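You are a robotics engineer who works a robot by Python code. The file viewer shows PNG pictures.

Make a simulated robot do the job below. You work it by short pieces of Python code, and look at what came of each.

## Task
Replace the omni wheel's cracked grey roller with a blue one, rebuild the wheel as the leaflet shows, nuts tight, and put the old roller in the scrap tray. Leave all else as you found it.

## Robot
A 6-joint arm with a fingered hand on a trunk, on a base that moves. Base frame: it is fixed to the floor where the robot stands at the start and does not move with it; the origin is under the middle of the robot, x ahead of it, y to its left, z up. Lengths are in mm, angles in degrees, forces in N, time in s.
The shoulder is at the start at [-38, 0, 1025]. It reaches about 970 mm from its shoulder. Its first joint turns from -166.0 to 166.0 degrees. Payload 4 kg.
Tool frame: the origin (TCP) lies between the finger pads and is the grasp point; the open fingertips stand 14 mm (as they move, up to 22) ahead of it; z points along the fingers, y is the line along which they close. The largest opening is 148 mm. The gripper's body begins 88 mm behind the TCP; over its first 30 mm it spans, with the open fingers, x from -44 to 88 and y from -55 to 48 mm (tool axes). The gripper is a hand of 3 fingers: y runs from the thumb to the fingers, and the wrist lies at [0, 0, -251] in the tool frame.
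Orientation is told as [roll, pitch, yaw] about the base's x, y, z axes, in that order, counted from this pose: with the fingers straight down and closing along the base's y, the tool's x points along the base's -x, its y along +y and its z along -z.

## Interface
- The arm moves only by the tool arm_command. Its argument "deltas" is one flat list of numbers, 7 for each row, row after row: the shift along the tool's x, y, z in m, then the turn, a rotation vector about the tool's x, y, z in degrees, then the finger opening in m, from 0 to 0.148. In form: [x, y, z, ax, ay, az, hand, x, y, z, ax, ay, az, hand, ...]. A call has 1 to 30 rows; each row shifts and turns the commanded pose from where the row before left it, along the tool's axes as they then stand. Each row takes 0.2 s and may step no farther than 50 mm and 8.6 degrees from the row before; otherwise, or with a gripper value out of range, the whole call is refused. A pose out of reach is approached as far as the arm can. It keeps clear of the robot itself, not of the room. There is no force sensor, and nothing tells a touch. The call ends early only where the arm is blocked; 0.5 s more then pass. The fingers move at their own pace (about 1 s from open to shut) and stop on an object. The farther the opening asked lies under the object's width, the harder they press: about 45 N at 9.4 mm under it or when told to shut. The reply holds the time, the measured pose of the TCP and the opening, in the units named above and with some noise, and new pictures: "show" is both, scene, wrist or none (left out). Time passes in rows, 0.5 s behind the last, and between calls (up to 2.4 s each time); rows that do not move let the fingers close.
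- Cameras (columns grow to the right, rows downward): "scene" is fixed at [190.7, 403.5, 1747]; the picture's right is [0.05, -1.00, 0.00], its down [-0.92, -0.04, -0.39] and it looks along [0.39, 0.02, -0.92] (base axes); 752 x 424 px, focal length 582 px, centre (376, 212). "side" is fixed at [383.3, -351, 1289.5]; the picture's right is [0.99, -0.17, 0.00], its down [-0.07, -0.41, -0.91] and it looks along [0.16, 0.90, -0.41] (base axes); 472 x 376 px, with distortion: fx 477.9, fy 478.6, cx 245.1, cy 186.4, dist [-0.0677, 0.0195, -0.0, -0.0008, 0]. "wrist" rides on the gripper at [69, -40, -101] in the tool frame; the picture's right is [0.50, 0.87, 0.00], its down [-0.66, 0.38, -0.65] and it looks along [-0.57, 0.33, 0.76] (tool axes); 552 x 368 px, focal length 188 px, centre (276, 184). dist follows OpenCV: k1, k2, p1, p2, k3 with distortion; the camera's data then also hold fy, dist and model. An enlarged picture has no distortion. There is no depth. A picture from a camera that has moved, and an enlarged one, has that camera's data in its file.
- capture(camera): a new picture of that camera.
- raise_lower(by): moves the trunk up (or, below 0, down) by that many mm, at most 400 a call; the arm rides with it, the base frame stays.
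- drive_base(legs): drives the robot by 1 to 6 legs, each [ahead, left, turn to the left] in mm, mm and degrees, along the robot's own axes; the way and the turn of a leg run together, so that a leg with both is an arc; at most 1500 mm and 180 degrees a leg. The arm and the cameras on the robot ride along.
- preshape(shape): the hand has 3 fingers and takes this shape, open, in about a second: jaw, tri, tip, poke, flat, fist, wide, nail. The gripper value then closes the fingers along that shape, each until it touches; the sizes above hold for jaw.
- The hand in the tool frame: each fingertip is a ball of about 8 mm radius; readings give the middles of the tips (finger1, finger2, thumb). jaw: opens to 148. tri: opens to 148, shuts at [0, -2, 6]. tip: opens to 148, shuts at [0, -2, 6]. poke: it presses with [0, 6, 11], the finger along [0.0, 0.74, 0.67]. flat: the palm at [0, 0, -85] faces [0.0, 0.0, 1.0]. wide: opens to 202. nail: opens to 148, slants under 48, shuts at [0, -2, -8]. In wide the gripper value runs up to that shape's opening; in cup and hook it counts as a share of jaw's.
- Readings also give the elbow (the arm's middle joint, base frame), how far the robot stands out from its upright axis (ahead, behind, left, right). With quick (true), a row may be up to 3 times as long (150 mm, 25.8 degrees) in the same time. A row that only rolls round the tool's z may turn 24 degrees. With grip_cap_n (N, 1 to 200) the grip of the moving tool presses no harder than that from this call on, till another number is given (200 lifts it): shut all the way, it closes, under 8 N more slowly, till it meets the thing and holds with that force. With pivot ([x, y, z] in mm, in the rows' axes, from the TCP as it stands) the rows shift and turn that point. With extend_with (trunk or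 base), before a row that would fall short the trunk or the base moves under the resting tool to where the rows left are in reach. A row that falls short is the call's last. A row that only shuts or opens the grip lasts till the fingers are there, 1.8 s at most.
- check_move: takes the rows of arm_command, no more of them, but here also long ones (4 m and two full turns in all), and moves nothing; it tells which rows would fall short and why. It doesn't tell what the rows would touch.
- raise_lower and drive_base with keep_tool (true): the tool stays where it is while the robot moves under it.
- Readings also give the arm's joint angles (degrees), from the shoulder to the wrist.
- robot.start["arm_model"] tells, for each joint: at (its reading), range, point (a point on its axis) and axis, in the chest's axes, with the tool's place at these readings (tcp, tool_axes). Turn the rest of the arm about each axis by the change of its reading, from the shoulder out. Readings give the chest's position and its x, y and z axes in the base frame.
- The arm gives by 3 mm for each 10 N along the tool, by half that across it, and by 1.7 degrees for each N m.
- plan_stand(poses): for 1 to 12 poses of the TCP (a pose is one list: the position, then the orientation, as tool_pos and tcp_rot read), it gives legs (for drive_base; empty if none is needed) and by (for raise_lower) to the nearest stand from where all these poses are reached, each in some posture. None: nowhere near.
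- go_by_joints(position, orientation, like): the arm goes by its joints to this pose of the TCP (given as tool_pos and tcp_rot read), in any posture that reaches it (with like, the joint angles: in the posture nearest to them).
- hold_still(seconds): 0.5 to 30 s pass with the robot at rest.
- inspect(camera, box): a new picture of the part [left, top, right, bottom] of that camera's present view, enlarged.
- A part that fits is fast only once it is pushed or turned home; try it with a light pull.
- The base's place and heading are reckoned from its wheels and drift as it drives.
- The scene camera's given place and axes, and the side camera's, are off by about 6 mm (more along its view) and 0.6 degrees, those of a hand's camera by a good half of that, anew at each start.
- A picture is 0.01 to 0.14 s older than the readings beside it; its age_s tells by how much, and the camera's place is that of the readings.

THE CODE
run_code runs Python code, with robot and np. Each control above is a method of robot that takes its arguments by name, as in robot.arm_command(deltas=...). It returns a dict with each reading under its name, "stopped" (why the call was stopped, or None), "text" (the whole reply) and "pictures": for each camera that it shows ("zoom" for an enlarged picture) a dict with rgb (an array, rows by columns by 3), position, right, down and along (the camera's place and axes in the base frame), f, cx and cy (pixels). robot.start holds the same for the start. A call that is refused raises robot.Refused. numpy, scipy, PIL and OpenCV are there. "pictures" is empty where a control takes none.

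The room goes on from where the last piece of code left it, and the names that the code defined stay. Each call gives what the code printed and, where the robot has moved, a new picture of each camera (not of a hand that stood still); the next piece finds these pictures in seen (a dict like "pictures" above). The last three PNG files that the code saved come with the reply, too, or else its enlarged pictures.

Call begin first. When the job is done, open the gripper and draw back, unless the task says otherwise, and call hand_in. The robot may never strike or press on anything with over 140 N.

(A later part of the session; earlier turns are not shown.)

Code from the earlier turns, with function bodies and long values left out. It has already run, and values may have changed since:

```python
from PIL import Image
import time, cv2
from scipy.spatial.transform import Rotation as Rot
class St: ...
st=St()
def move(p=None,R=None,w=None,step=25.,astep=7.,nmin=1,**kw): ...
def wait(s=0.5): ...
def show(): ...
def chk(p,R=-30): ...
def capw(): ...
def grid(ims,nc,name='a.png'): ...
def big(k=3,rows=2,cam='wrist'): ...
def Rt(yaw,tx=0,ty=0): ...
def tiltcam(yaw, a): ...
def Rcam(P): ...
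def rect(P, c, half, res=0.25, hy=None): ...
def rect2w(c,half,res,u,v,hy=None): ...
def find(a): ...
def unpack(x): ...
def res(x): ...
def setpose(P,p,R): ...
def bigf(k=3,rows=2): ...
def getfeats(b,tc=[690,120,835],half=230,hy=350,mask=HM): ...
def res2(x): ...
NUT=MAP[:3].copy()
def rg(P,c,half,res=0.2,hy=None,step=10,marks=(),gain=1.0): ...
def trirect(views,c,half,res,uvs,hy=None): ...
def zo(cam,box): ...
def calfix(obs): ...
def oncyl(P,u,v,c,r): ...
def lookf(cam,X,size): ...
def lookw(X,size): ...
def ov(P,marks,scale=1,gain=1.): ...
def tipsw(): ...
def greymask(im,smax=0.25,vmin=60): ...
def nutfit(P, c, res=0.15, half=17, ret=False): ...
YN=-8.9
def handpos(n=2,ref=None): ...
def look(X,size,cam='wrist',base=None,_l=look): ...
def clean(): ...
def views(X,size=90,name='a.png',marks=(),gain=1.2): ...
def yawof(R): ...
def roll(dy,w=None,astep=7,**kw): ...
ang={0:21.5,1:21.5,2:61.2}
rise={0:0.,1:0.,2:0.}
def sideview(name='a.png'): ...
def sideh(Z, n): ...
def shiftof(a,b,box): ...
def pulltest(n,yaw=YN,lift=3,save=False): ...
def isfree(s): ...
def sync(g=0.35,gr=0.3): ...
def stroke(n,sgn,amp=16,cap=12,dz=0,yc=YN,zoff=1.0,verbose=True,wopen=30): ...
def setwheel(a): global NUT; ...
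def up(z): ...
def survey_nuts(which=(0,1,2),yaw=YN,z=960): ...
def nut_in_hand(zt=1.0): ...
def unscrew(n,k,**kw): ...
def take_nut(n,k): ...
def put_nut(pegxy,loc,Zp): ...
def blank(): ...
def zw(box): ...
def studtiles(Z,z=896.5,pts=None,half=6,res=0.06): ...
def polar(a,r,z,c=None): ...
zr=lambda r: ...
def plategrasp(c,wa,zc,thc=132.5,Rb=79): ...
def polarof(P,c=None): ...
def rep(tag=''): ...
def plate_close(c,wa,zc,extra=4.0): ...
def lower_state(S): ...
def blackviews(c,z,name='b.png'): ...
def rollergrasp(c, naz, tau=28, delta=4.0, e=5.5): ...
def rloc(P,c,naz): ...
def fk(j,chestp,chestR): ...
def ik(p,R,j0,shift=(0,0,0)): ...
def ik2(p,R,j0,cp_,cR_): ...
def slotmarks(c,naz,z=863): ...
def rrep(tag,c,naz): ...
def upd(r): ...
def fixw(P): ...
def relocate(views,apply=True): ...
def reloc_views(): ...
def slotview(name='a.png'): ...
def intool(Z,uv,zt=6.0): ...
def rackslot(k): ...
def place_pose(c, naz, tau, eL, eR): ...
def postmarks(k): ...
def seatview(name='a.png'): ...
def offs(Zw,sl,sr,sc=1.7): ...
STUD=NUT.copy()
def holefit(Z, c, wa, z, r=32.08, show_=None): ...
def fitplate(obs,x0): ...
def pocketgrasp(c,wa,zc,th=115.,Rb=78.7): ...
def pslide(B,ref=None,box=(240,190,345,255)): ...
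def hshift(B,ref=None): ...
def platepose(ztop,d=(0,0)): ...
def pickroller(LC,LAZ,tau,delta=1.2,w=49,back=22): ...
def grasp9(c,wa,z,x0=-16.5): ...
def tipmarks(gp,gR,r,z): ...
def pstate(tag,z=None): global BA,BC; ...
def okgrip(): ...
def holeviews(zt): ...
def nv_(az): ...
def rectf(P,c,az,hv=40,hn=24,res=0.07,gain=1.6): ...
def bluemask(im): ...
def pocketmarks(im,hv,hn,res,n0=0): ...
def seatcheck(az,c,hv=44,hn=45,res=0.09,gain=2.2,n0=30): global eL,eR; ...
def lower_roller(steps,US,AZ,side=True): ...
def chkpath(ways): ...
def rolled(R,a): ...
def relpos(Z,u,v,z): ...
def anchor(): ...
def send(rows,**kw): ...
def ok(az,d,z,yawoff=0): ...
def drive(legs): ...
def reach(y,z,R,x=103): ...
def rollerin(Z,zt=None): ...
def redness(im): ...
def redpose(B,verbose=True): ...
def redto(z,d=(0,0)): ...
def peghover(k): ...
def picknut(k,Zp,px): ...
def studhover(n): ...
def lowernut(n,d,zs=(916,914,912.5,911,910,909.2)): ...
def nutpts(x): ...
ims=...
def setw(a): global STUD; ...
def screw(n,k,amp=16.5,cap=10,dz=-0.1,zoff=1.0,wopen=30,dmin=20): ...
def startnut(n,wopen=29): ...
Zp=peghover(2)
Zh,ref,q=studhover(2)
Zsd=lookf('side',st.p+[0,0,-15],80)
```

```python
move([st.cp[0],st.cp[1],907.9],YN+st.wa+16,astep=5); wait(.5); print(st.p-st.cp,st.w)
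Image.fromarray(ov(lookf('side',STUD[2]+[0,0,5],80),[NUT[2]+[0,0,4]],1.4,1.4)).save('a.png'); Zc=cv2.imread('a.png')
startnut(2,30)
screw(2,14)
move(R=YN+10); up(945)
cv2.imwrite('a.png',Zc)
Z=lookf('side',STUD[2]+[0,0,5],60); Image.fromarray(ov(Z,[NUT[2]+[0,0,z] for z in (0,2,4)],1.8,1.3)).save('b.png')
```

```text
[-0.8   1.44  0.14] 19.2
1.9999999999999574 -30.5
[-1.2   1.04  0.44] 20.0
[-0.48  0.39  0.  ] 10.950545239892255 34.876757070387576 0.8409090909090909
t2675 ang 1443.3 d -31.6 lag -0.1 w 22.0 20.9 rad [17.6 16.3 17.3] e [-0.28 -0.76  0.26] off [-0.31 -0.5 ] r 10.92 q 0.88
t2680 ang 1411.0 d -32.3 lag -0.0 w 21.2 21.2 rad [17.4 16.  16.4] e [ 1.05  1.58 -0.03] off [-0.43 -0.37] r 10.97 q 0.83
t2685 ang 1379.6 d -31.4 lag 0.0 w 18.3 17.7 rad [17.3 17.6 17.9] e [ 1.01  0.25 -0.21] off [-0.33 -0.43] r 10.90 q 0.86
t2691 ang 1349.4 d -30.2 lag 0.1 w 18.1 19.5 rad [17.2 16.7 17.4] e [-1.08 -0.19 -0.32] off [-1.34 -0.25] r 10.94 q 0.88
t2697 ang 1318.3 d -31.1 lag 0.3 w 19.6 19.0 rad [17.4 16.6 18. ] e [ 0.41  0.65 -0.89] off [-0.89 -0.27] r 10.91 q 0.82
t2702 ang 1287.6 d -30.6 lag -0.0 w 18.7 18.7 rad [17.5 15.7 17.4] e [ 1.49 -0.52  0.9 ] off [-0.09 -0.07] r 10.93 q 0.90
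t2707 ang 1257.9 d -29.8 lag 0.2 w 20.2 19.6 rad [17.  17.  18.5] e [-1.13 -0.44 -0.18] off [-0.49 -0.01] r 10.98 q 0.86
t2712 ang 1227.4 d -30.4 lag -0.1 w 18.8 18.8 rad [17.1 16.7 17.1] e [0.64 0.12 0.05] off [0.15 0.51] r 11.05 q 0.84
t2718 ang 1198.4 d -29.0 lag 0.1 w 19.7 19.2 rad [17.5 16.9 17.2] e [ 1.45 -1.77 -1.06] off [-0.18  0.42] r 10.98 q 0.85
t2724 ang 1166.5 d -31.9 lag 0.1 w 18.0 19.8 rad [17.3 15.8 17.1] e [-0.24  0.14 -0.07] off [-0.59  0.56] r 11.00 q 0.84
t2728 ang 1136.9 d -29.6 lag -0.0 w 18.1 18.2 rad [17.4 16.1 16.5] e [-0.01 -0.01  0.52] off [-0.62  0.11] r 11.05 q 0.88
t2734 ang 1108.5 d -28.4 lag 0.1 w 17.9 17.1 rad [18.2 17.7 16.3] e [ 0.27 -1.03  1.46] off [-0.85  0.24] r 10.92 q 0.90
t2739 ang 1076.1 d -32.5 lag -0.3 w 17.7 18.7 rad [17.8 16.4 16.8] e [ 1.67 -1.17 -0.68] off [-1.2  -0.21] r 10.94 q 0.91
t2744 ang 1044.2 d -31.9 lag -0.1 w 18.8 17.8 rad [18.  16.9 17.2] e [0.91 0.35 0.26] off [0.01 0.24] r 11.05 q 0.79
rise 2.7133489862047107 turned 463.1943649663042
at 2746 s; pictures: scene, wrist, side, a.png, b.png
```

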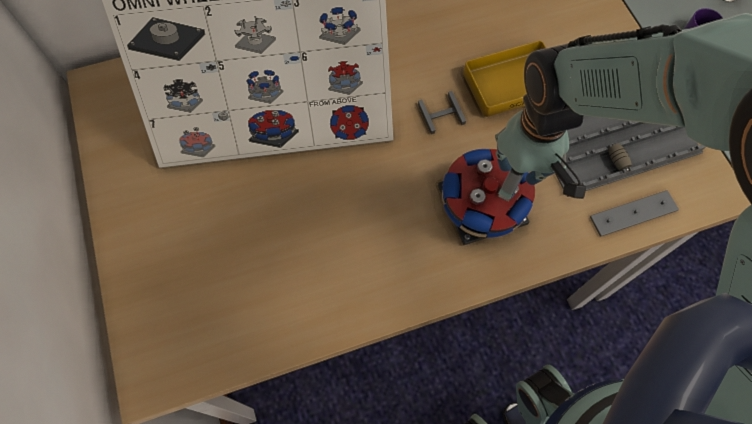

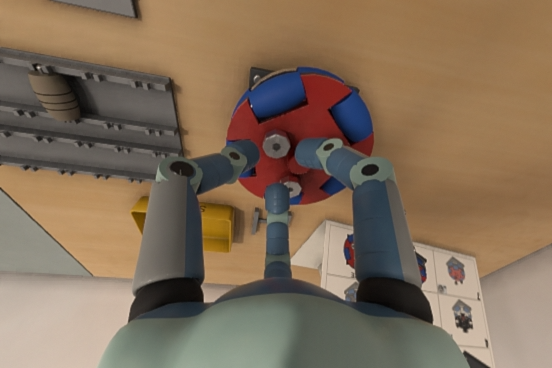

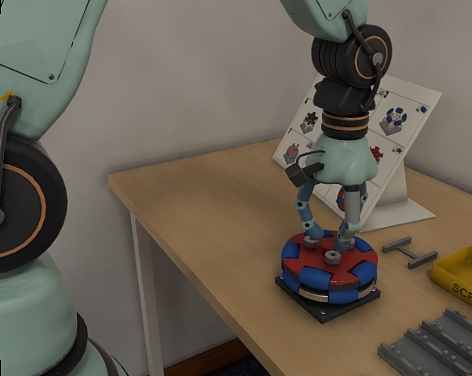

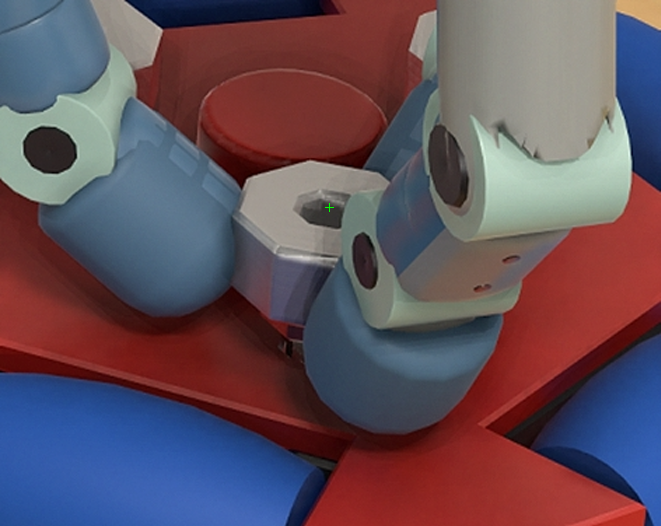

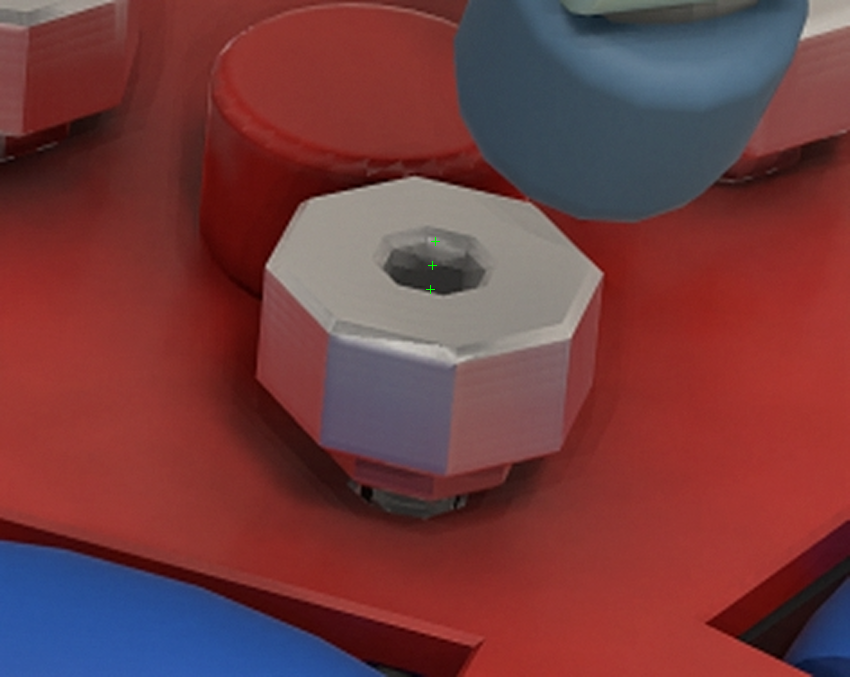

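```python
move([NUT[2][0],NUT[2][1],915],YN+st.wa+16.5,w=30); screw(2,22)
Image.fromarray(ov(lookf('side',STUD[2]+[0,0,5],80),[NUT[2]+[0,0,rise[2]]],1.2,1.4)).save('b.png')
```

```text
t2752 ang 1015.6 d -28.5 lag -0.0 w 19.1 18.7 rad [17.  16.5 16.5] e [ 1.14 -0.1   0.52] off [-0.48  0.09] r 10.98 q 0.90
t2757 ang 983.1 d -32.6 lag -0.0 w 19.7 19.7 rad [16.1 16.2 16.8] e [-0.43 -0.38 -0.24] off [-1.31  0.2 ] r 10.88 q 0.90
t2762 ang 950.9 d -32.1 lag -0.1 w 18.2 19.1 rad [17.1 16.2 16.7] e [-0.29  0.22 -0.3 ] off [-0.43  0.09] r 10.99 q 0.91
t2767 ang 920.8 d -30.2 lag 0.1 w 19.3 19.1 rad [17.6 18.1 16.2] e [-0.06  0.19 -0.28] off [-0.01 -0.45] r 11.02 q 0.84
t2772 ang 890.0 d -30.7 lag -0.1 w 20.4 19.7 rad [16.5 16.7 17.3] e [-0.97 -2.09 -0.44] off [-1.39 -1.59] r 10.91 q 0.87
t2777 ang 858.7 d -31.3 lag 0.0 w 18.6 18.9 rad [17.5 18.1 17.3] e [-1.29  0.01  0.05] off [-1.22 -0.11] r 10.90 q 0.89
t2782 ang 826.3 d -32.4 lag 0.1 w 18.7 18.7 rad [17.3 15.6 16.9] e [ 0.46  0.4  -0.76] off [-1.09 -0.86] r 10.94 q 0.86
t2787 ang 793.8 d -32.5 lag -0.2 w 18.3 17.3 rad [17.6 15.7 15.3] e [-1.1  -0.86  0.5 ] off [-0.69 -0.33] r 10.90 q 0.87
t2792 ang 762.0 d -31.8 lag -0.4 w 20.6 21.7 rad [17.  15.6 18.1] e [-0.34  0.54  0.25] off [-0.65  0.18] r 10.98 q 0.88
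t2797 ang 731.7 d -30.3 lag -0.2 w 18.9 19.5 rad [17.5 16.  17. ] e [ 0.39 -0.05  0.16] off [-1.18 -0.05] r 10.93 q 0.83
t2802 ang 701.2 d -30.6 lag -0.2 w 19.0 19.2 rad [16.9 16.6 17.4] e [0.16 0.5  0.7 ] off [ 0.19 -0.75] r 11.05 q 0.90
t2807 ang 670.6 d -30.5 lag -0.0 w 18.7 18.8 rad [16.7 17.5 16.9] e [-0.58 -0.04 -0.21] off [-0.63  0.1 ] r 10.98 q 0.87
t2813 ang 640.1 d -30.5 lag 0.1 w 17.6 17.6 rad [17.8 16.6 17. ] e [ 1.19 -0.35 -0.7 ] off [ 0.04 -0.09] r 10.98 q 0.81
t2818 ang 609.1 d -31.0 lag -0.2 w 21.1 20.9 rad [16.5 17.  16.3] e [ 0.72 -0.2   0.84] off [-0.71 -0.02] r 10.98 q 0.81
t2823 ang 574.2 d -34.9 lag -0.5 w 20.5 20.7 rad [17.4 16.3 17.9] e [ 0.14 -0.53  0.16] off [-0.59 -0.75] r 10.96 q 0.90
t2829 ang 541.6 d -32.5 lag 0.1 w 20.2 20.3 rad [17.2 16.3 16.7] e [ 0.09 -0.46 -1.02] off [-0.12 -0.28] r 10.93 q 0.90
t2836 ang 510.6 d -31.0 lag 0.3 w 18.7 18.8 rad [16.7 16.6 16.3] e [ 0.79 -0.12 -0.3 ] off [-0.93  0.11] r 10.94 q 0.78
t2840 ang 479.2 d -31.4 lag -0.0 w 18.1 17.6 rad [17.1 17.4 17.8] e [-0.26  0.37  0.61] off [-0.79  0.23] r 10.90 q 0.88
t2846 ang 448.3 d -30.9 lag 0.0 w 18.5 18.7 rad [16.6 15.7 16.5] e [ 0.47 -0.5   0.2 ] off [-0.79  0.11] r 10.92 q 0.94
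t2851 ang 418.2 d -30.1 lag -0.0 w 18.6 19.2 rad [16.8 16.7 16.7] e [-0.74  0.29  0.74] off [-1.   -0.03] r 10.91 q 0.81
t2856 ang 388.5 d -29.7 lag -0.2 w 19.4 18.9 rad [17.7 16.4 17.5] e [-0.1  -1.31  1.7 ] off [-0.36  0.07] r 10.94 q 0.84
t2862 ang 358.1 d -30.4 lag 0.1 w 19.1 18.1 rad [16.2 18.  16.8] e [-0.01  0.37  1.29] off [-0.01  0.04] r 10.98 q 0.94
rise 0.807570775881902 turned 1149.2745206825152
at 2862 s; pictures: scene, wrist, side, b.png
```

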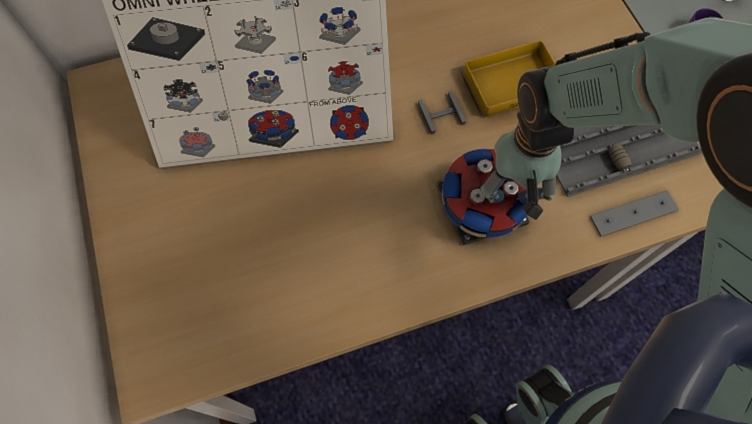

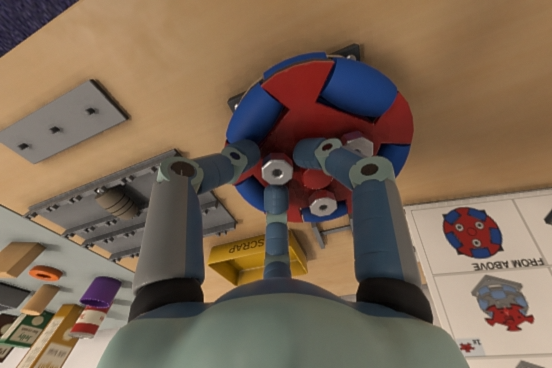

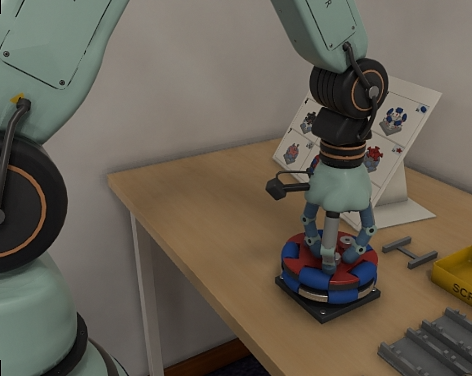

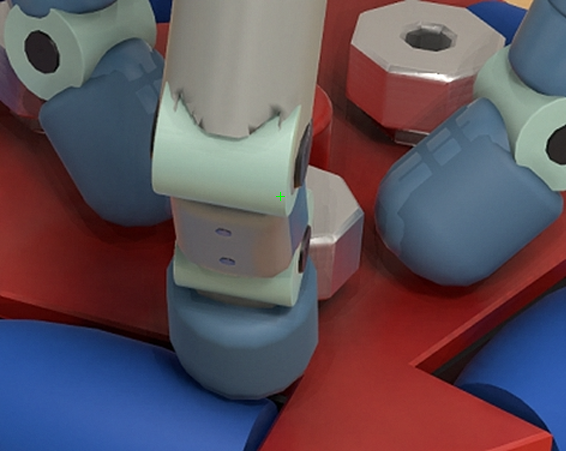

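```python
screw(2,18,dmin=5)
move(R=YN+st.wa); Z,out=survey_nuts()
def wheelang(out):
    P=np.array([out[k]['c'][:2] for k in range(3)]); c=P.mean(0)
    a=[(np.degrees(np.arctan2(*(P[k]-c)[::-1]))-(120,0,240)[k]+180)%360-180 for k in range(3)]
    return c,np.mean(a),a
print(wheelang(out)); sideview('a.png')
```

```text
t2868 ang 325.6 d -32.5 lag -0.2 w 19.2 19.7 rad [17.8 17.7 16.6] e [-0.24  0.59  0.85] off [0.08 0.3 ] r 11.02 q 0.79
t2873 ang 295.6 d -30.0 lag -0.2 w 19.0 19.0 rad [16.3 18.  15.2] e [-0.   -0.78 -0.7 ] off [-0.66  0.12] r 10.92 q 0.91
t2878 ang 265.7 d -29.9 lag 0.0 w 17.0 18.4 rad [16.5 17.4 16.6] e [-0.33 -0.61 -0.29] off [-0.83 -0.19] r 10.94 q 0.81
t2883 ang 234.3 d -31.4 lag -0.2 w 17.5 18.2 rad [16.6 17.5 17.2] e [-0.31  0.19 -1.75] off [ 0.03 -0.64] r 10.99 q 0.80
t2888 ang 203.4 d -30.9 lag -0.2 w 19.1 19.1 rad [17.  17.1 17.3] e [ 0.27 -0.75 -0.51] off [ 0.43 -0.04] r 11.01 q 0.87
t2893 ang 173.1 d -30.4 lag -0.2 w 19.3 19.8 rad [17.1 17.3 18.7] e [-0.61 -0.49 -0.12] off [-0.58 -0.11] r 10.95 q 0.86
t2899 ang 141.2 d -31.8 lag 0.1 w 18.7 18.6 rad [16.8 17.7 17.5] e [-0.48 -0.51 -0.64] off [-0.59 -0.45] r 10.96 q 0.79
t2904 ang 110.4 d -30.8 lag -0.0 w 11.0 11.0 rad [14.7 14.  12.9] e [ 0.14 -0.3  -1.47] off [-1.03 -0.14] r 10.93 q 0.84
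t2909 ang 79.0 d -31.5 lag -0.1 w 17.7 18.0 rad [16.7 17.5 17. ] e [-0.81 -0.06  0.45] off [-0.58  0.23] r 10.95 q 0.84
t2914 ang 46.7 d -32.3 lag -0.0 w 15.9 15.4 rad [15.9 14.8 14.9] e [ 0.17 -0.13 -0.21] off [-0.41  0.39] r 10.97 q 0.80
t2919 ang 16.5 d -30.1 lag 0.0 w 20.0 19.6 rad [15.7 17.4 17.5] e [ 0.37 -0.78 -0.94] off [-0.14 -0.7 ] r 10.96 q 0.81
t2924 ang -6.5 d -23.0 lag -0.0 w 19.9 20.9 rad [16.6 17.7 17.6] e [-0.2  -0.81 -0.54] off [-0.51 -0.71] r 10.90 q 0.88
t2929 ang -25.9 d -19.4 lag 0.1 w 16.5 17.9 rad [17.3 15.9 17.4] e [ 0.42 -0.38  0.36] off [-0.74 -0.5 ] r 10.93 q 0.85
t2934 ang -35.5 d -9.6 lag -0.1 w 17.9 17.2 rad [16.2 17.7 15.8] e [-0.81 -0.36 -0.79] off [-0.86  0.2 ] r 10.93 q 0.81
t2940 ang -37.4 d -2.0 lag 0.3 w 16.1 15.6 rad [14.2 15.6 15.5] e [-0.83 -0.39 -1.32] off [-1.29 -0.22] r 10.93 q 0.79
short stroke
rise 0 turned 1544.822981866503
0 [-0.71 -0.37  0.  ] r 10.94 a 18.0 q 0.99
1 [-0.63 -0.74  0.  ] r 11.08 a 15.1 q 0.95
2 [-0.96 -0.53  0.  ] r 10.91 a 8.5 q 0.96
(array([616.01, 236.76]), np.float64(15.56062838763386), [np.float64(15.674906529736433), np.float64(15.543258079907957), np.float64(15.46372055325719)])
at 2943 s; pictures: scene, wrist, side, a.png
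```

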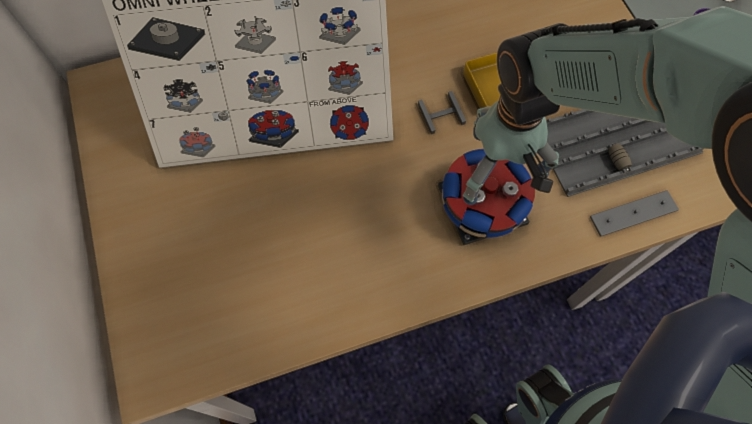

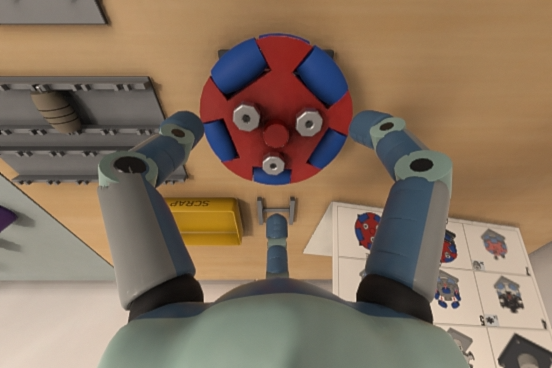

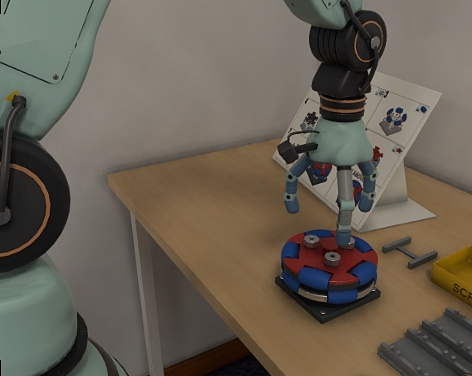

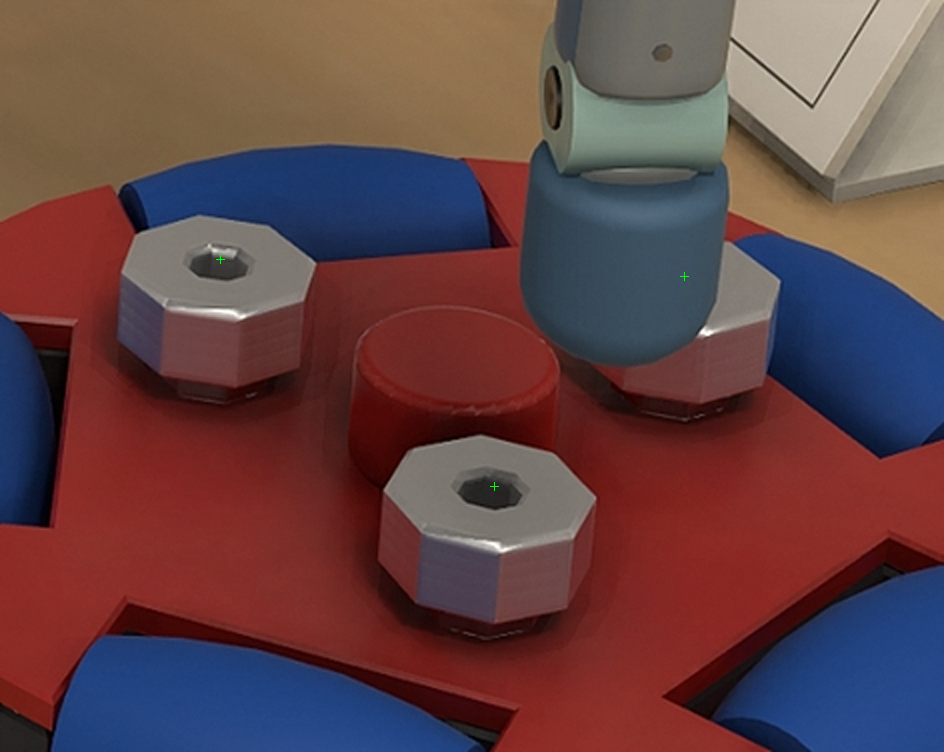

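```python
setw(-5.4)
for k in range(3): ang[k]=out[k]['a']+45*np.round((ang[k]-out[k]['a'])/45)
print(ang)
def tighten(n,cap,k=3,amp=14,zoff=None,dmin=1.5):
    zoff=(0.5,1.2,0.5)[n] if zoff is None else zoff; wopen=(30,29,30)[n]
    up(930) if st.cp[2]<930 else None
    move(w=wopen); move([NUT[n][0],NUT[n][1],930],YN+st.wa+amp); move([NUT[n][0],NUT[n][1],914]); sync(.3)
    for i in range(k):
        d=stroke(n,-1,amp=amp,cap=cap,dz=-0.2,zoff=zoff,wopen=wopen,yc=YN+st.wa)
        if d is None or (d>-dmin and i>0): break
    up(930)
for n in (0,1,2):
    print('nut',n); tighten(n,16,4)
sideview('a.png')
```

```text
{0: np.float64(-26.98277798763939), 1: np.float64(-29.88853926099417), 2: np.float64(-36.54478699476624)}
nut 0
t2950 ang -30.9 d -3.9 lag -0.0 w 19.9 20.5 rad [16.  16.2 15.9] e [-1.65  0.15 -0.56] off [-0.06 -0.27] r 11.06 q 0.84
t2956 ang -38.1 d -7.2 lag 0.5 w 19.2 18.2 rad [15.1 17.6 16.1] e [-0.87 -0.17 -0.18] off [0.21 0.16] r 11.03 q 0.96
t2962 ang -43.3 d -5.2 lag 0.1 w 19.4 18.9 rad [16.3 16.5 16.1] e [-0.09 -0.04  0.12] off [-1.15 -0.4 ] r 10.99 q 0.97
t2967 ang -43.9 d -0.7 lag 0.2 w 21.7 21.7 rad [15.9 15.8 17.6] e [0.55 0.59 0.57] off [ 0.15 -1.11] r 11.19 q 0.90
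nut 1
t2976 ang -36.0 d -6.1 lag 0.5 w 21.1 21.1 rad [16.1 16.9 15. ] e [-0.94  0.73 -1.31] off [-0.17 -0.05] r 10.95 q 1.00
t2980 ang -51.3 d -15.3 lag -0.1 w 19.4 19.2 rad [17.7 14.6 17.3] e [ 1.27 -1.23  0.09] off [-0.71 -0.22] r 10.93 q 0.97
t2985 ang -59.2 d -7.9 lag 0.2 w 16.5 17.0 rad [16.8 15.2 16.1] e [0.91 0.76 1.29] off [-0.19 -0.1 ] r 10.98 q 1.00
t2991 ang -62.0 d -2.7 lag 0.3 w 19.0 18.9 rad [17.  15.5 16.3] e [ 0.44 -0.51  0.39] off [-0.51 -0.29] r 10.96 q 1.00
nut 2
t2999 ang -37.6 d -1.0 lag 0.1 w 17.7 17.0 rad [14.7 15.8 16.1] e [-0.71 -0.07 -0.69] off [-0.89  0.29] r 10.95 q 0.84
t3004 ang -38.4 d -0.8 lag 0.2 w 16.4 17.1 rad [13.4 14.7 14.8] e [-0.6   1.23 -0.64] off [-1.41  0.3 ] r 10.89 q 0.79
at 3004 s; pictures: scene, wrist, side, a.png
```

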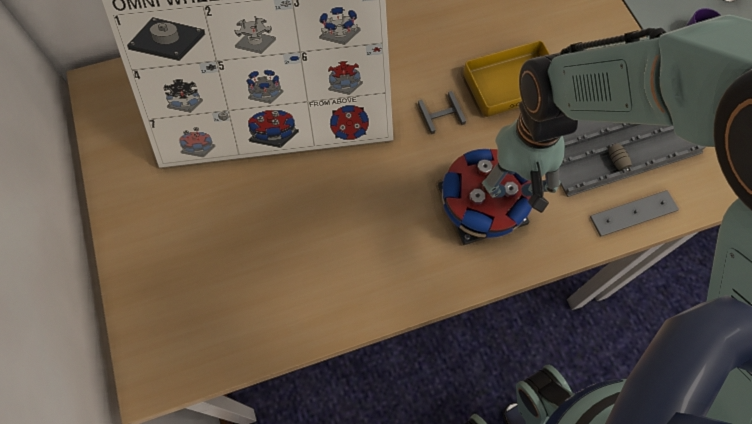

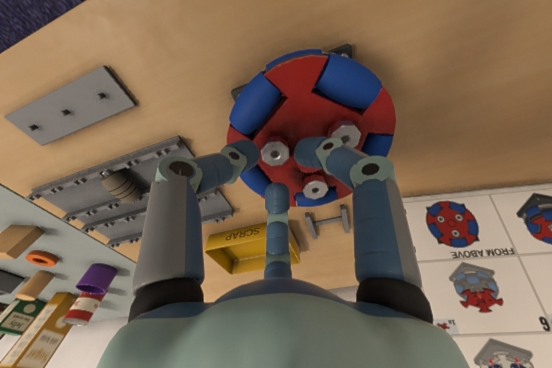

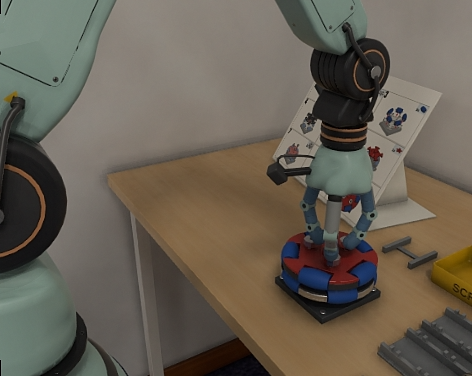

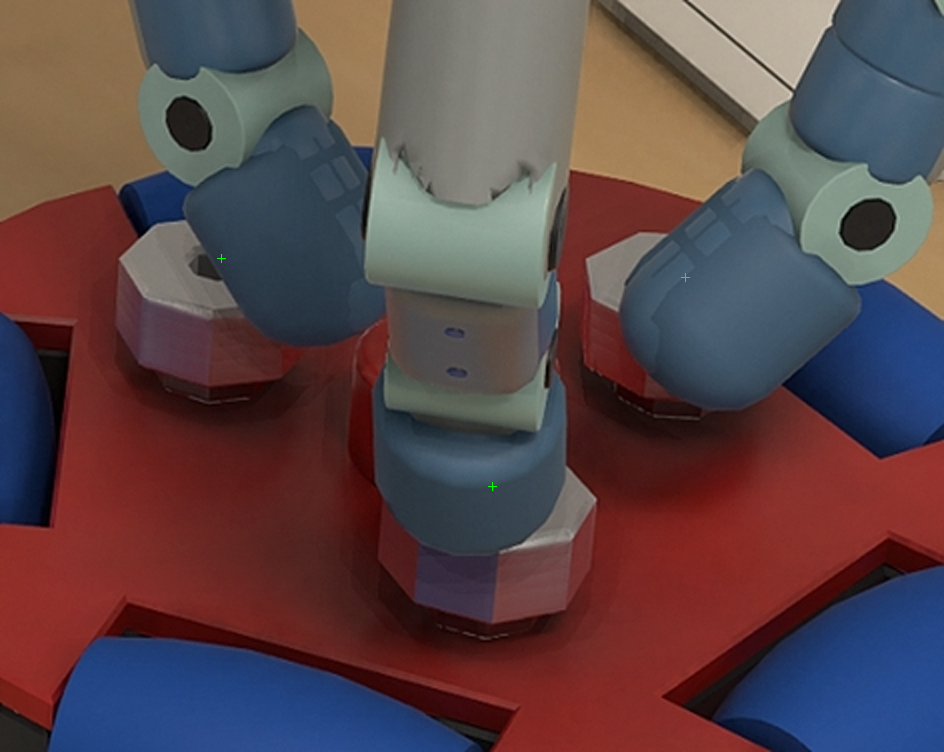

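```python
for n in (2,0,1):
    print('nut',n); tighten(n,26,5,amp=17,zoff=(0.0,0.8,0.0)[n])
sideview('a.png')
```

```text
nut 2
t3011 ang -59.7 d -21.4 lag 0.6 w 16.2 16.2 rad [15.8 13.2 14.2] e [ 1.62 -0.98  0.23] off [-1.49  0.17] r 10.89 q 0.88
t3018 ang -78.1 d -18.3 lag 0.4 w 21.0 19.0 rad [15.1 17.  14.8] e [ 0.08  0.39 -0.34] off [-0.81  0.22] r 10.93 q 0.79
t3023 ang -77.7 d 0.3 lag -0.0 w 19.9 20.3 rad [15.  17.2 15.6] e [ 0.69 -1.03 -0.02] off [-0.02  0.16] r 10.96 q 0.80
nut 0
t3031 ang -62.9 d -18.9 lag 0.3 w 19.6 19.2 rad [17.2 15.9 16.5] e [0.9  0.19 0.14] off [-0.33  0.78] r 11.12 q 0.91
t3036 ang -64.5 d -1.6 lag 0.2 w 18.0 15.8 rad [15.  16.5 12. ] e [-0.61 -1.52 -0.41] off [-0.1   0.52] r 11.01 q 0.97
t3041 ang -64.6 d -0.1 lag 0.0 w 16.7 16.4 rad [15.8 14.1 13.4] e [ 0.47 -1.96 -0.91] off [-0.46  0.34] r 11.01 q 0.97
nut 1
t3050 ang -70.4 d -8.4 lag 0.1 w 17.9 18.8 rad [16.1 15.9 15.5] e [ 0.74 -0.16 -0.84] off [-1.35  0.39] r 10.90 q 0.93
t3055 ang -70.8 d -0.5 lag 0.3 w 18.9 18.8 rad [16.  16.8 15.5] e [-0.4  -2.12 -0.39] off [-0.52  0.13] r 10.92 q 0.97
at 3056 s; pictures: scene, wrist, side, a.png
```

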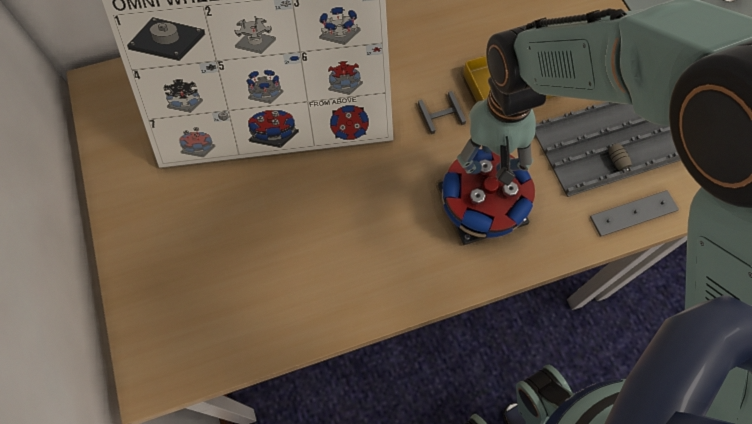

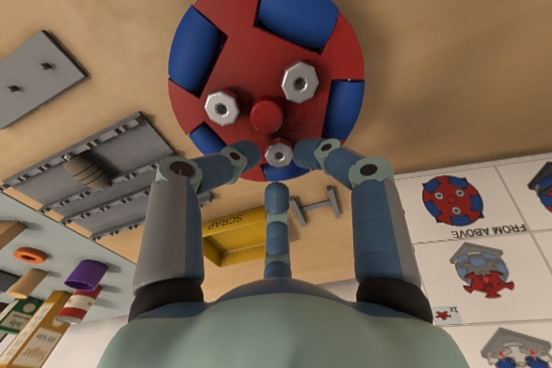

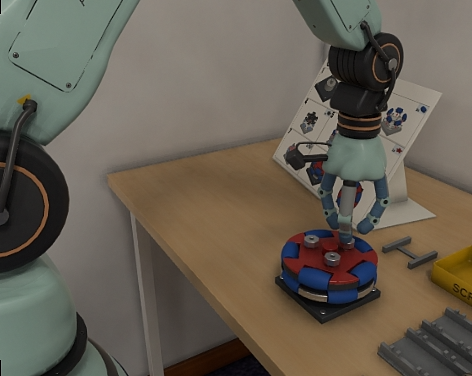

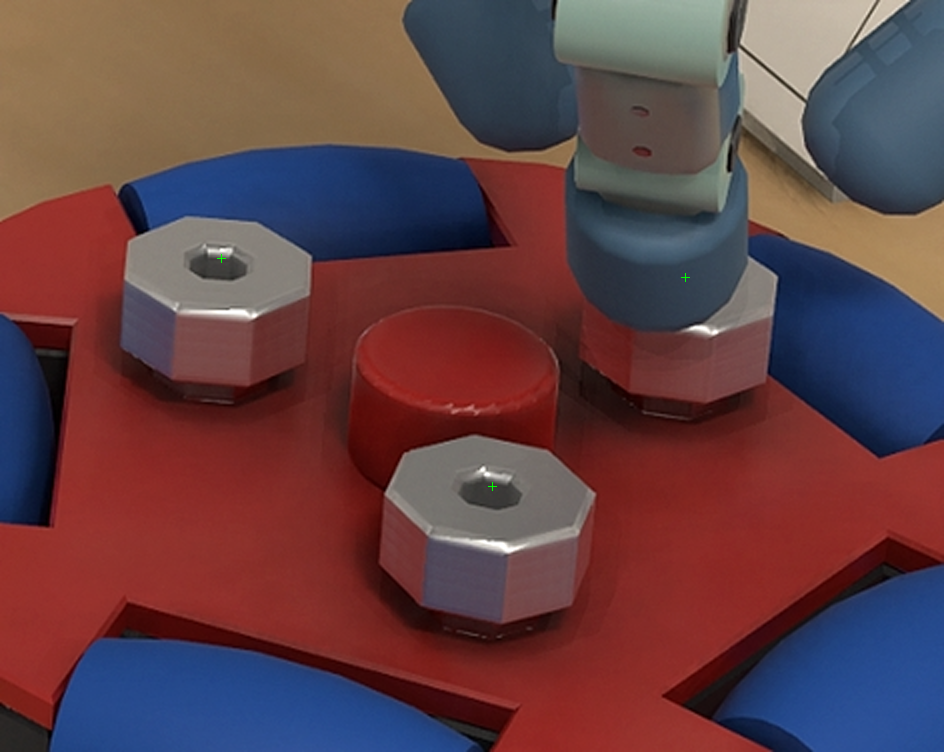

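```python
n=0; move(w=30); move([NUT[n][0],NUT[n][1],930],YN+st.wa-16); move([NUT[n][0],NUT[n][1],914]); sync(.3)
for i in range(2): stroke(0,+1,amp=16,cap=12,dz=0,zoff=1.0,yc=YN+st.wa)
up(930); sideview('a.png')
```

```text
t3062 ang -62.7 d 1.9 lag -0.6 w 8.0 8.1 rad [13.3 14.6 10.8] e [-2.74 -3.48  2.62] off [-0.75  0.13] r 10.98 q 0.97
t3067 ang -51.4 d 11.4 lag 0.0 w 7.7 8.2 rad [13.  12.  11.3] e [ 0.25 -1.94  0.02] off [-0.7   0.15] r 11.00 q 0.93
at 3068 s; pictures: scene, wrist, side, a.png
```

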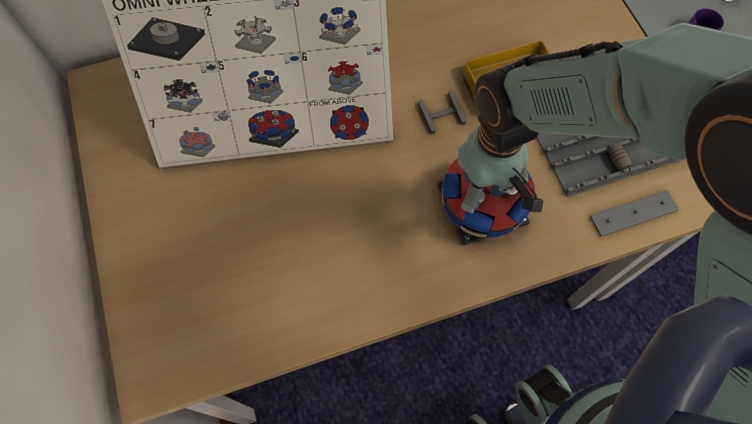

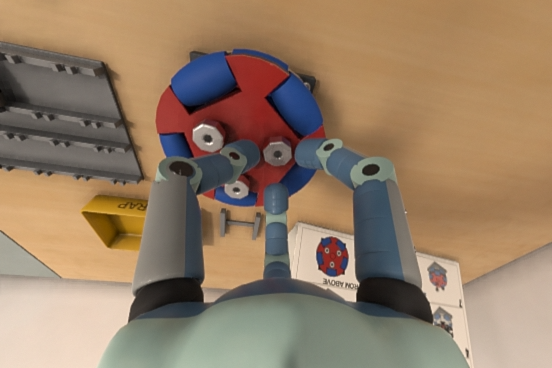

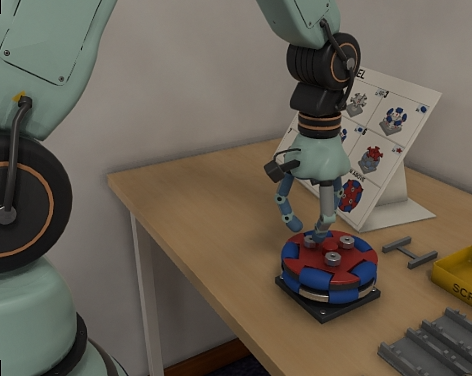

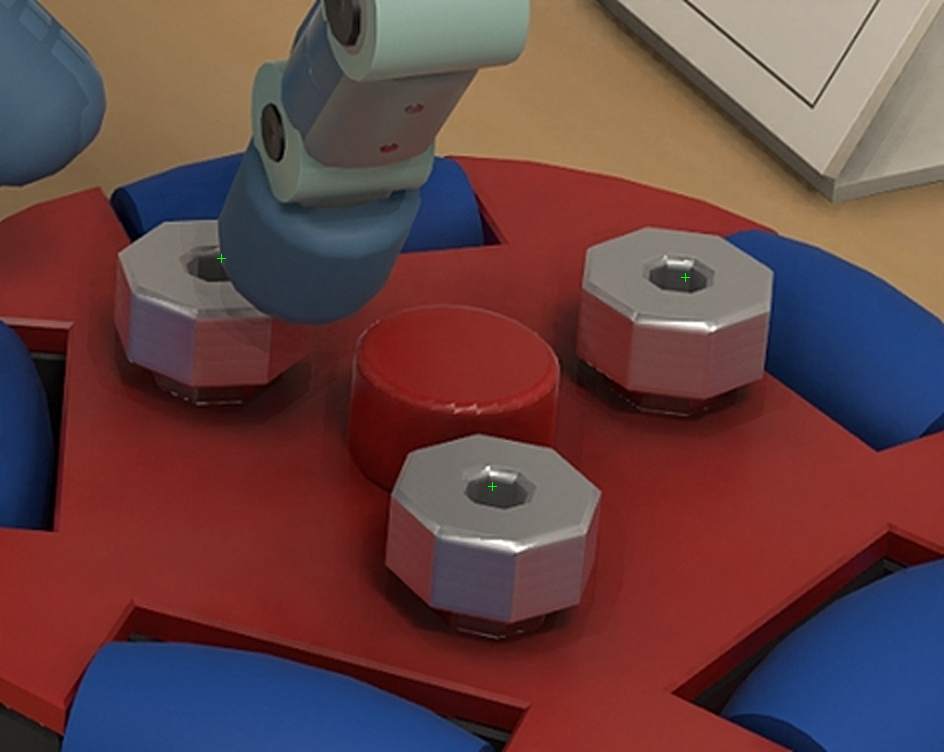

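```python
move(R=YN+st.wa); Z,out=survey_nuts(); c_,wa_,_=wheelang(out); print(c_,wa_); setw(wa_-21.0); print(NUT)
for k in range(3): ang[k]=out[k]['a']+45*np.round((ang[k]-out[k]['a'])/45)
print(ang)
def tstroke(n,cap,amp=17,zoff=0.0,wopen=30,yc=None,dz=-0.3):
    yc=YN+st.wa if yc is None else yc
    c=np.array([NUT[n][0],NUT[n][1],NUT[n][2]+zoff])
    move(c,yc+amp,w=wopen,astep=8); sync(0.25,0.2)
    move(w=0,grip_cap_n=5); w0=st.w; move(w=0,grip_cap_n=cap); w1=st.w; t1=st.tips.copy(); e1=st.p-st.cp
    move(st.cp+[0,0,dz],Rot.from_rotvec([0,0,-2*amp],degrees=True).as_matrix()@st.cR,astep=6); lag=Rot.from_matrix(st.R@st.cR.T).as_rotvec(degrees=True)[2]; t2=st.tips.copy(); e=st.p-st.cp; w2=st.w
    Zg=zw([216,120,336,200])
    move(w=wopen)
    ref=NUT[n].copy(); Z=lookw(ref,70); q=nutfit(Z,ref); sync(0.15,0.1)
    exp=ang[n]-15; a=q['a']+45*np.round((exp-q['a'])/45); d=a-ang[n]; ang[n]=a
    print('ang %.1f d %.1f lag %.1f w %.1f %.1f %.1f'%(a,d,lag,w0,w1,w2),'rad',np.linalg.norm(t2[:,:2],axis=1).round(1),'tz',t1[:,2],t2[:,2],'e',e1,e,'off',(q['c']-ref)[:2])
    return d,Zg['rgb']
def tight2(n,cap,k=4,zoff=None,dmin=1.5,amp=17):
    zoff=(0.0,0.8,0.0)[n] if zoff is None else zoff; wopen=(30,29,30)[n]
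    if st.cp[2]<930: up(930)
    move(w=wopen); move([NUT[n][0],NUT[n][1],930],YN+st.wa+amp); move([NUT[n][0],NUT[n][1],914]); sync(.3); ims=[]
    for i in range(k):
        d,im=tstroke(n,cap,amp,zoff,wopen); ims.append(im)
        if d>-dmin and i>0: break
    up(930); return ims
ims=tight2(0,30,5); grid(ims,3,'a.png')
```

```text
0 [-0.73 -0.64  0.  ] r 10.92 a 39.0 q 0.98
1 [-0.44  0.63  0.  ] r 11.04 a 20.6 q 0.97
2 [ 0.5  -0.12  0.  ] r 10.85 a 13.8 q 0.98
[616.55 237.27] 16.922473507439747
[[593.38 259.14 905.05]
 [647.48 246.68 905.03]
 [609.48 206.11 905.03]]
{0: np.float64(-50.9796342993434), 1: np.float64(-69.36443215483574), 2: np.float64(-76.20193838350099)}
ang -59.0 d -8.0 lag 0.1 w 14.9 14.2 14.7 rad [12.7 13.1 10.9] tz [5.1 6.4 6.1] [3.6 3.8 3.8] e [-1.26 -0.12 -0.23] [-0.25 -1.02 -0.63] off [-0.18  0.73]
Traceback (most recent call last):
  File "code224", line 24, in <module>
    ims=tight2(0,30,5); grid(ims,3,'a.png')
  File "code224", line 21, in tight2
    d,im=tstroke(n,cap,amp,zoff,wopen); ims.append(im)
         ~~~~~~~^^^^^^^^^^^^^^^^^^^^^^
  File "code224", line 13, in tstroke
    exp=ang[n]-15; a=q['a']+45*np.round((exp-q['a'])/45); d=a-ang[n]; ang[n]=a
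                     ~^^^^^
TypeError: 'NoneType' object is not subscriptable
at 3086 s; pictures: scene, wrist, side, 4859_zoom.png, 4864_zoom.png, 4867_zoom.png
```

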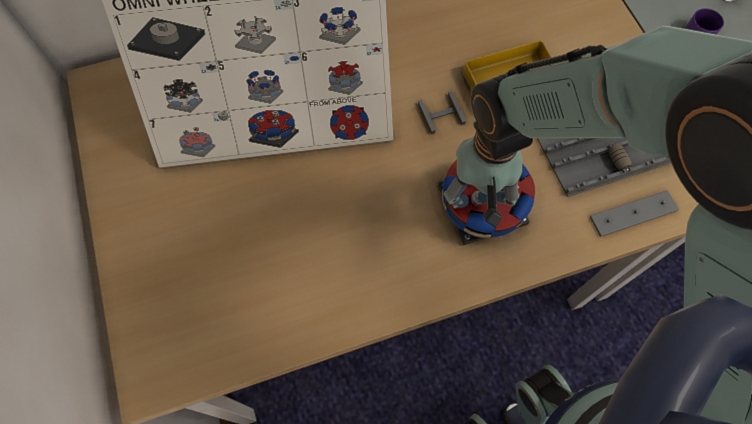

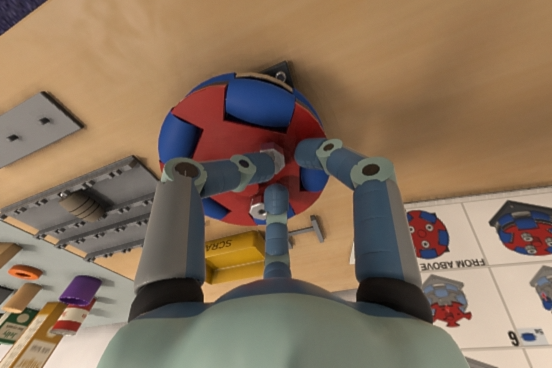

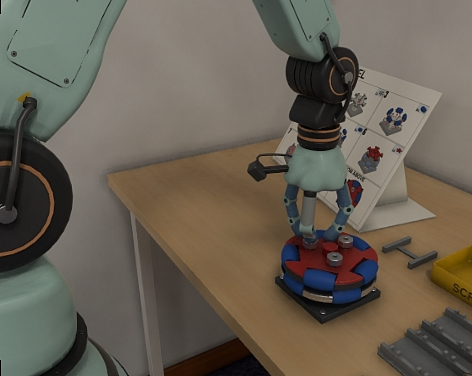

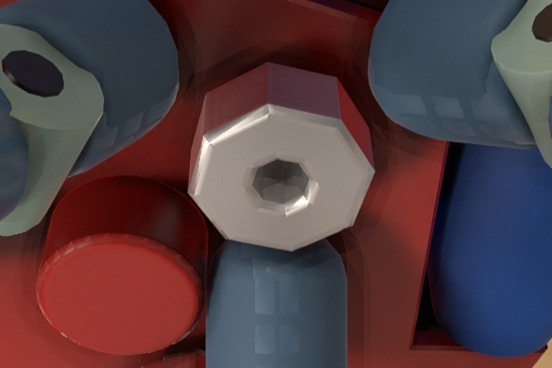

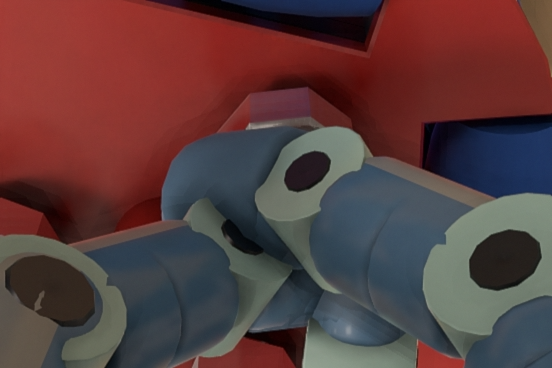

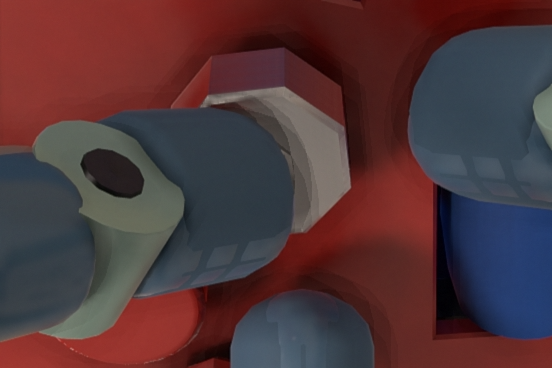

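```python
print(st.p,st.cp,st.w,st.tips, Rot.from_matrix(st.R@st.cR.T).as_rotvec(degrees=True))
move(st.cp+[0,0,25],step=10); wait(.7); print(st.p,st.cp,st.w,st.tips); move(w=45,grip_cap_n=12); move(w=30); wait(.5); print(st.p,st.cp,st.w,st.tips); sync(.6,.6)
move(R=YN+st.wa); Z,out=survey_nuts(); c_,wa_,_=wheelang(out); print(c_,wa_); sideview('a.png')
```

```text
[595.14 262.53 912.54] [593.23 259.66 905.89] 31.5 [[ 19.9  12.1   5.7]
 [-20.2  11.5   7. ]
 [ -0.1 -11.3  -0.9]] [ 0.32 -0.52 -0.  ]
[591.77 258.91 930.84] [593.23 259.66 930.89] 30.1 [[ 19.9  12.1   5.7]
 [-20.   11.2   5.7]
 [ -0.7 -23.1   5.8]]
[591.77 258.81 930.74] [593.23 259.66 930.89] 29.2 [[ 18.6  11.1   5.9]
 [-19.6  11.6   6.2]
 [ -0.6 -23.4   5.9]]
0 [-4.23 -4.24  0.  ] r 10.96 a 12.0 q 0.98
1 [-2.8   4.61  0.  ] r 11.07 a 30.1 q 0.99
2 [ 4.23 -1.05  0.  ] r 10.88 a 23.3 q 0.98
[615.84 237.08] 26.23535494712898
at 3094 s; pictures: scene, wrist, side, a.png
```

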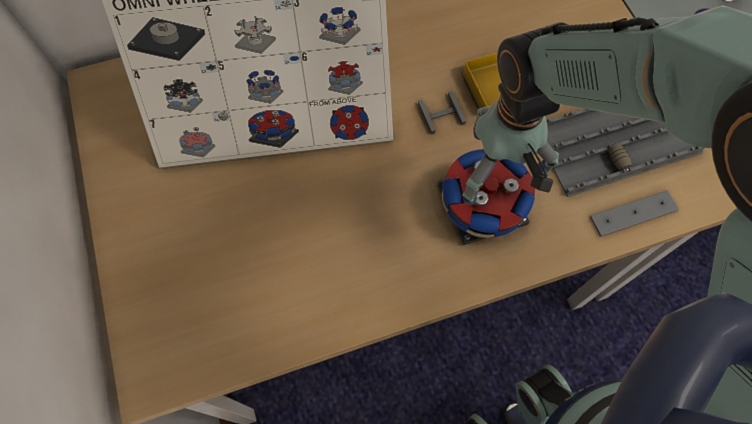

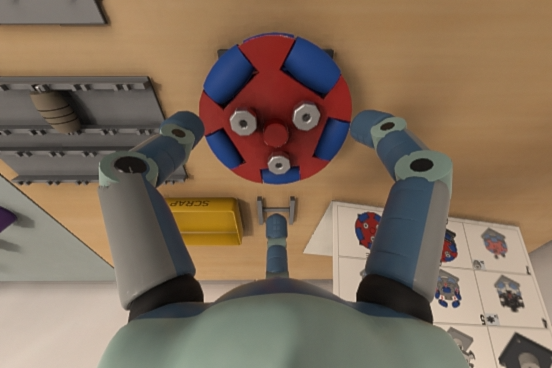

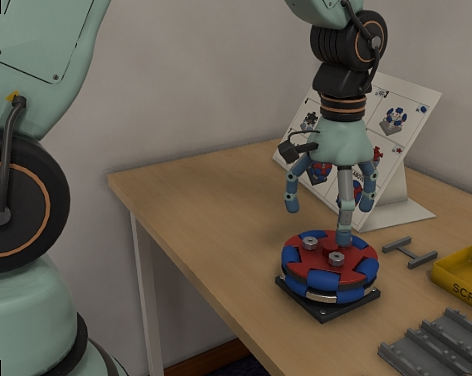

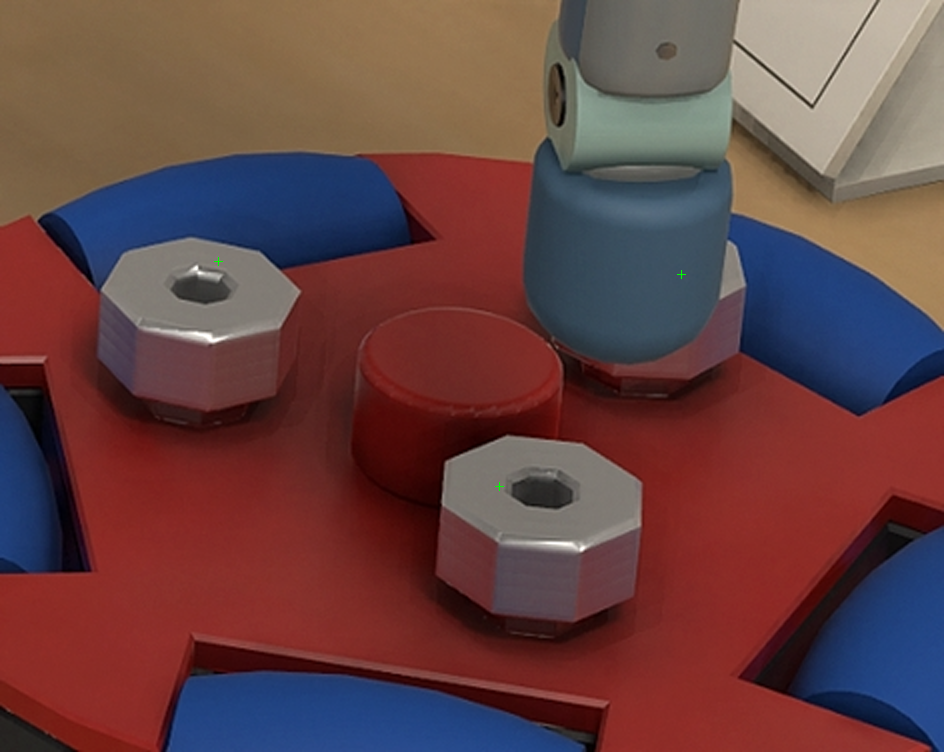

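```python
setw(wa_-21.0); print(NUT); rel={0:-59.2,1:-86.1,2:-92.9}
for k in range(3): ang[k]=rel[k]+wa_
n=0; move(w=30); move([NUT[n][0],NUT[n][1],930],YN+st.wa+10); move([NUT[n][0],NUT[n][1],914]); sync(.3)
move([NUT[n][0],NUT[n][1],905.5]); wait(.5); rep('open')
move(w=0,grip_cap_n=5); rep(5); print(st.tips)
move(w=0,grip_cap_n=10); rep(10); print(st.tips)
grid([zw([216,120,336,200])['rgb'],ov(lookf('side',NUT[0]+[0,0,-3],70),[NUT[0]],1,1.3)],2,'a.png')
```

```text
[[590.15 255.06 905.05]
 [645.56 251.52 905.03]
 [614.62 205.34 905.03]]
open w 30.4 e [ 1.05 -0.76 -1.56] [-0.13 -0.08 -0.2 ] tips [ 99.9  339.34 898.17  93.19 339.6  898.24  96.36 305.48 897.62] [22.99 22.31 22.51]
5 w 14.9 e [ 0.95 -1.06 -0.96] [-0.03 -0.07 -0.2 ] tips [ 98.83 335.59 898.3   94.09 335.69 898.35  96.47 313.01 898.97] [15.71 16.03 14.7 ]
[[ 13.8   7.5   6.2]
 [-14.    7.8   6.2]
 [ -0.2 -14.7   5.6]]
10 w 14.4 e [ 0.95 -0.56 -0.46] [-0.13 -0.08 -0.2 ] tips [ 98.58 336.21 899.49  94.38 335.33 900.04  96.48 315.5  900.08] [14.6  14.07 12.7 ]
[[ 12.4   7.7   5.5]
 [-12.2   7.    5. ]
 [ -0.1 -12.7   5. ]]
at 3100 s; pictures: scene, wrist, side, a.png
```

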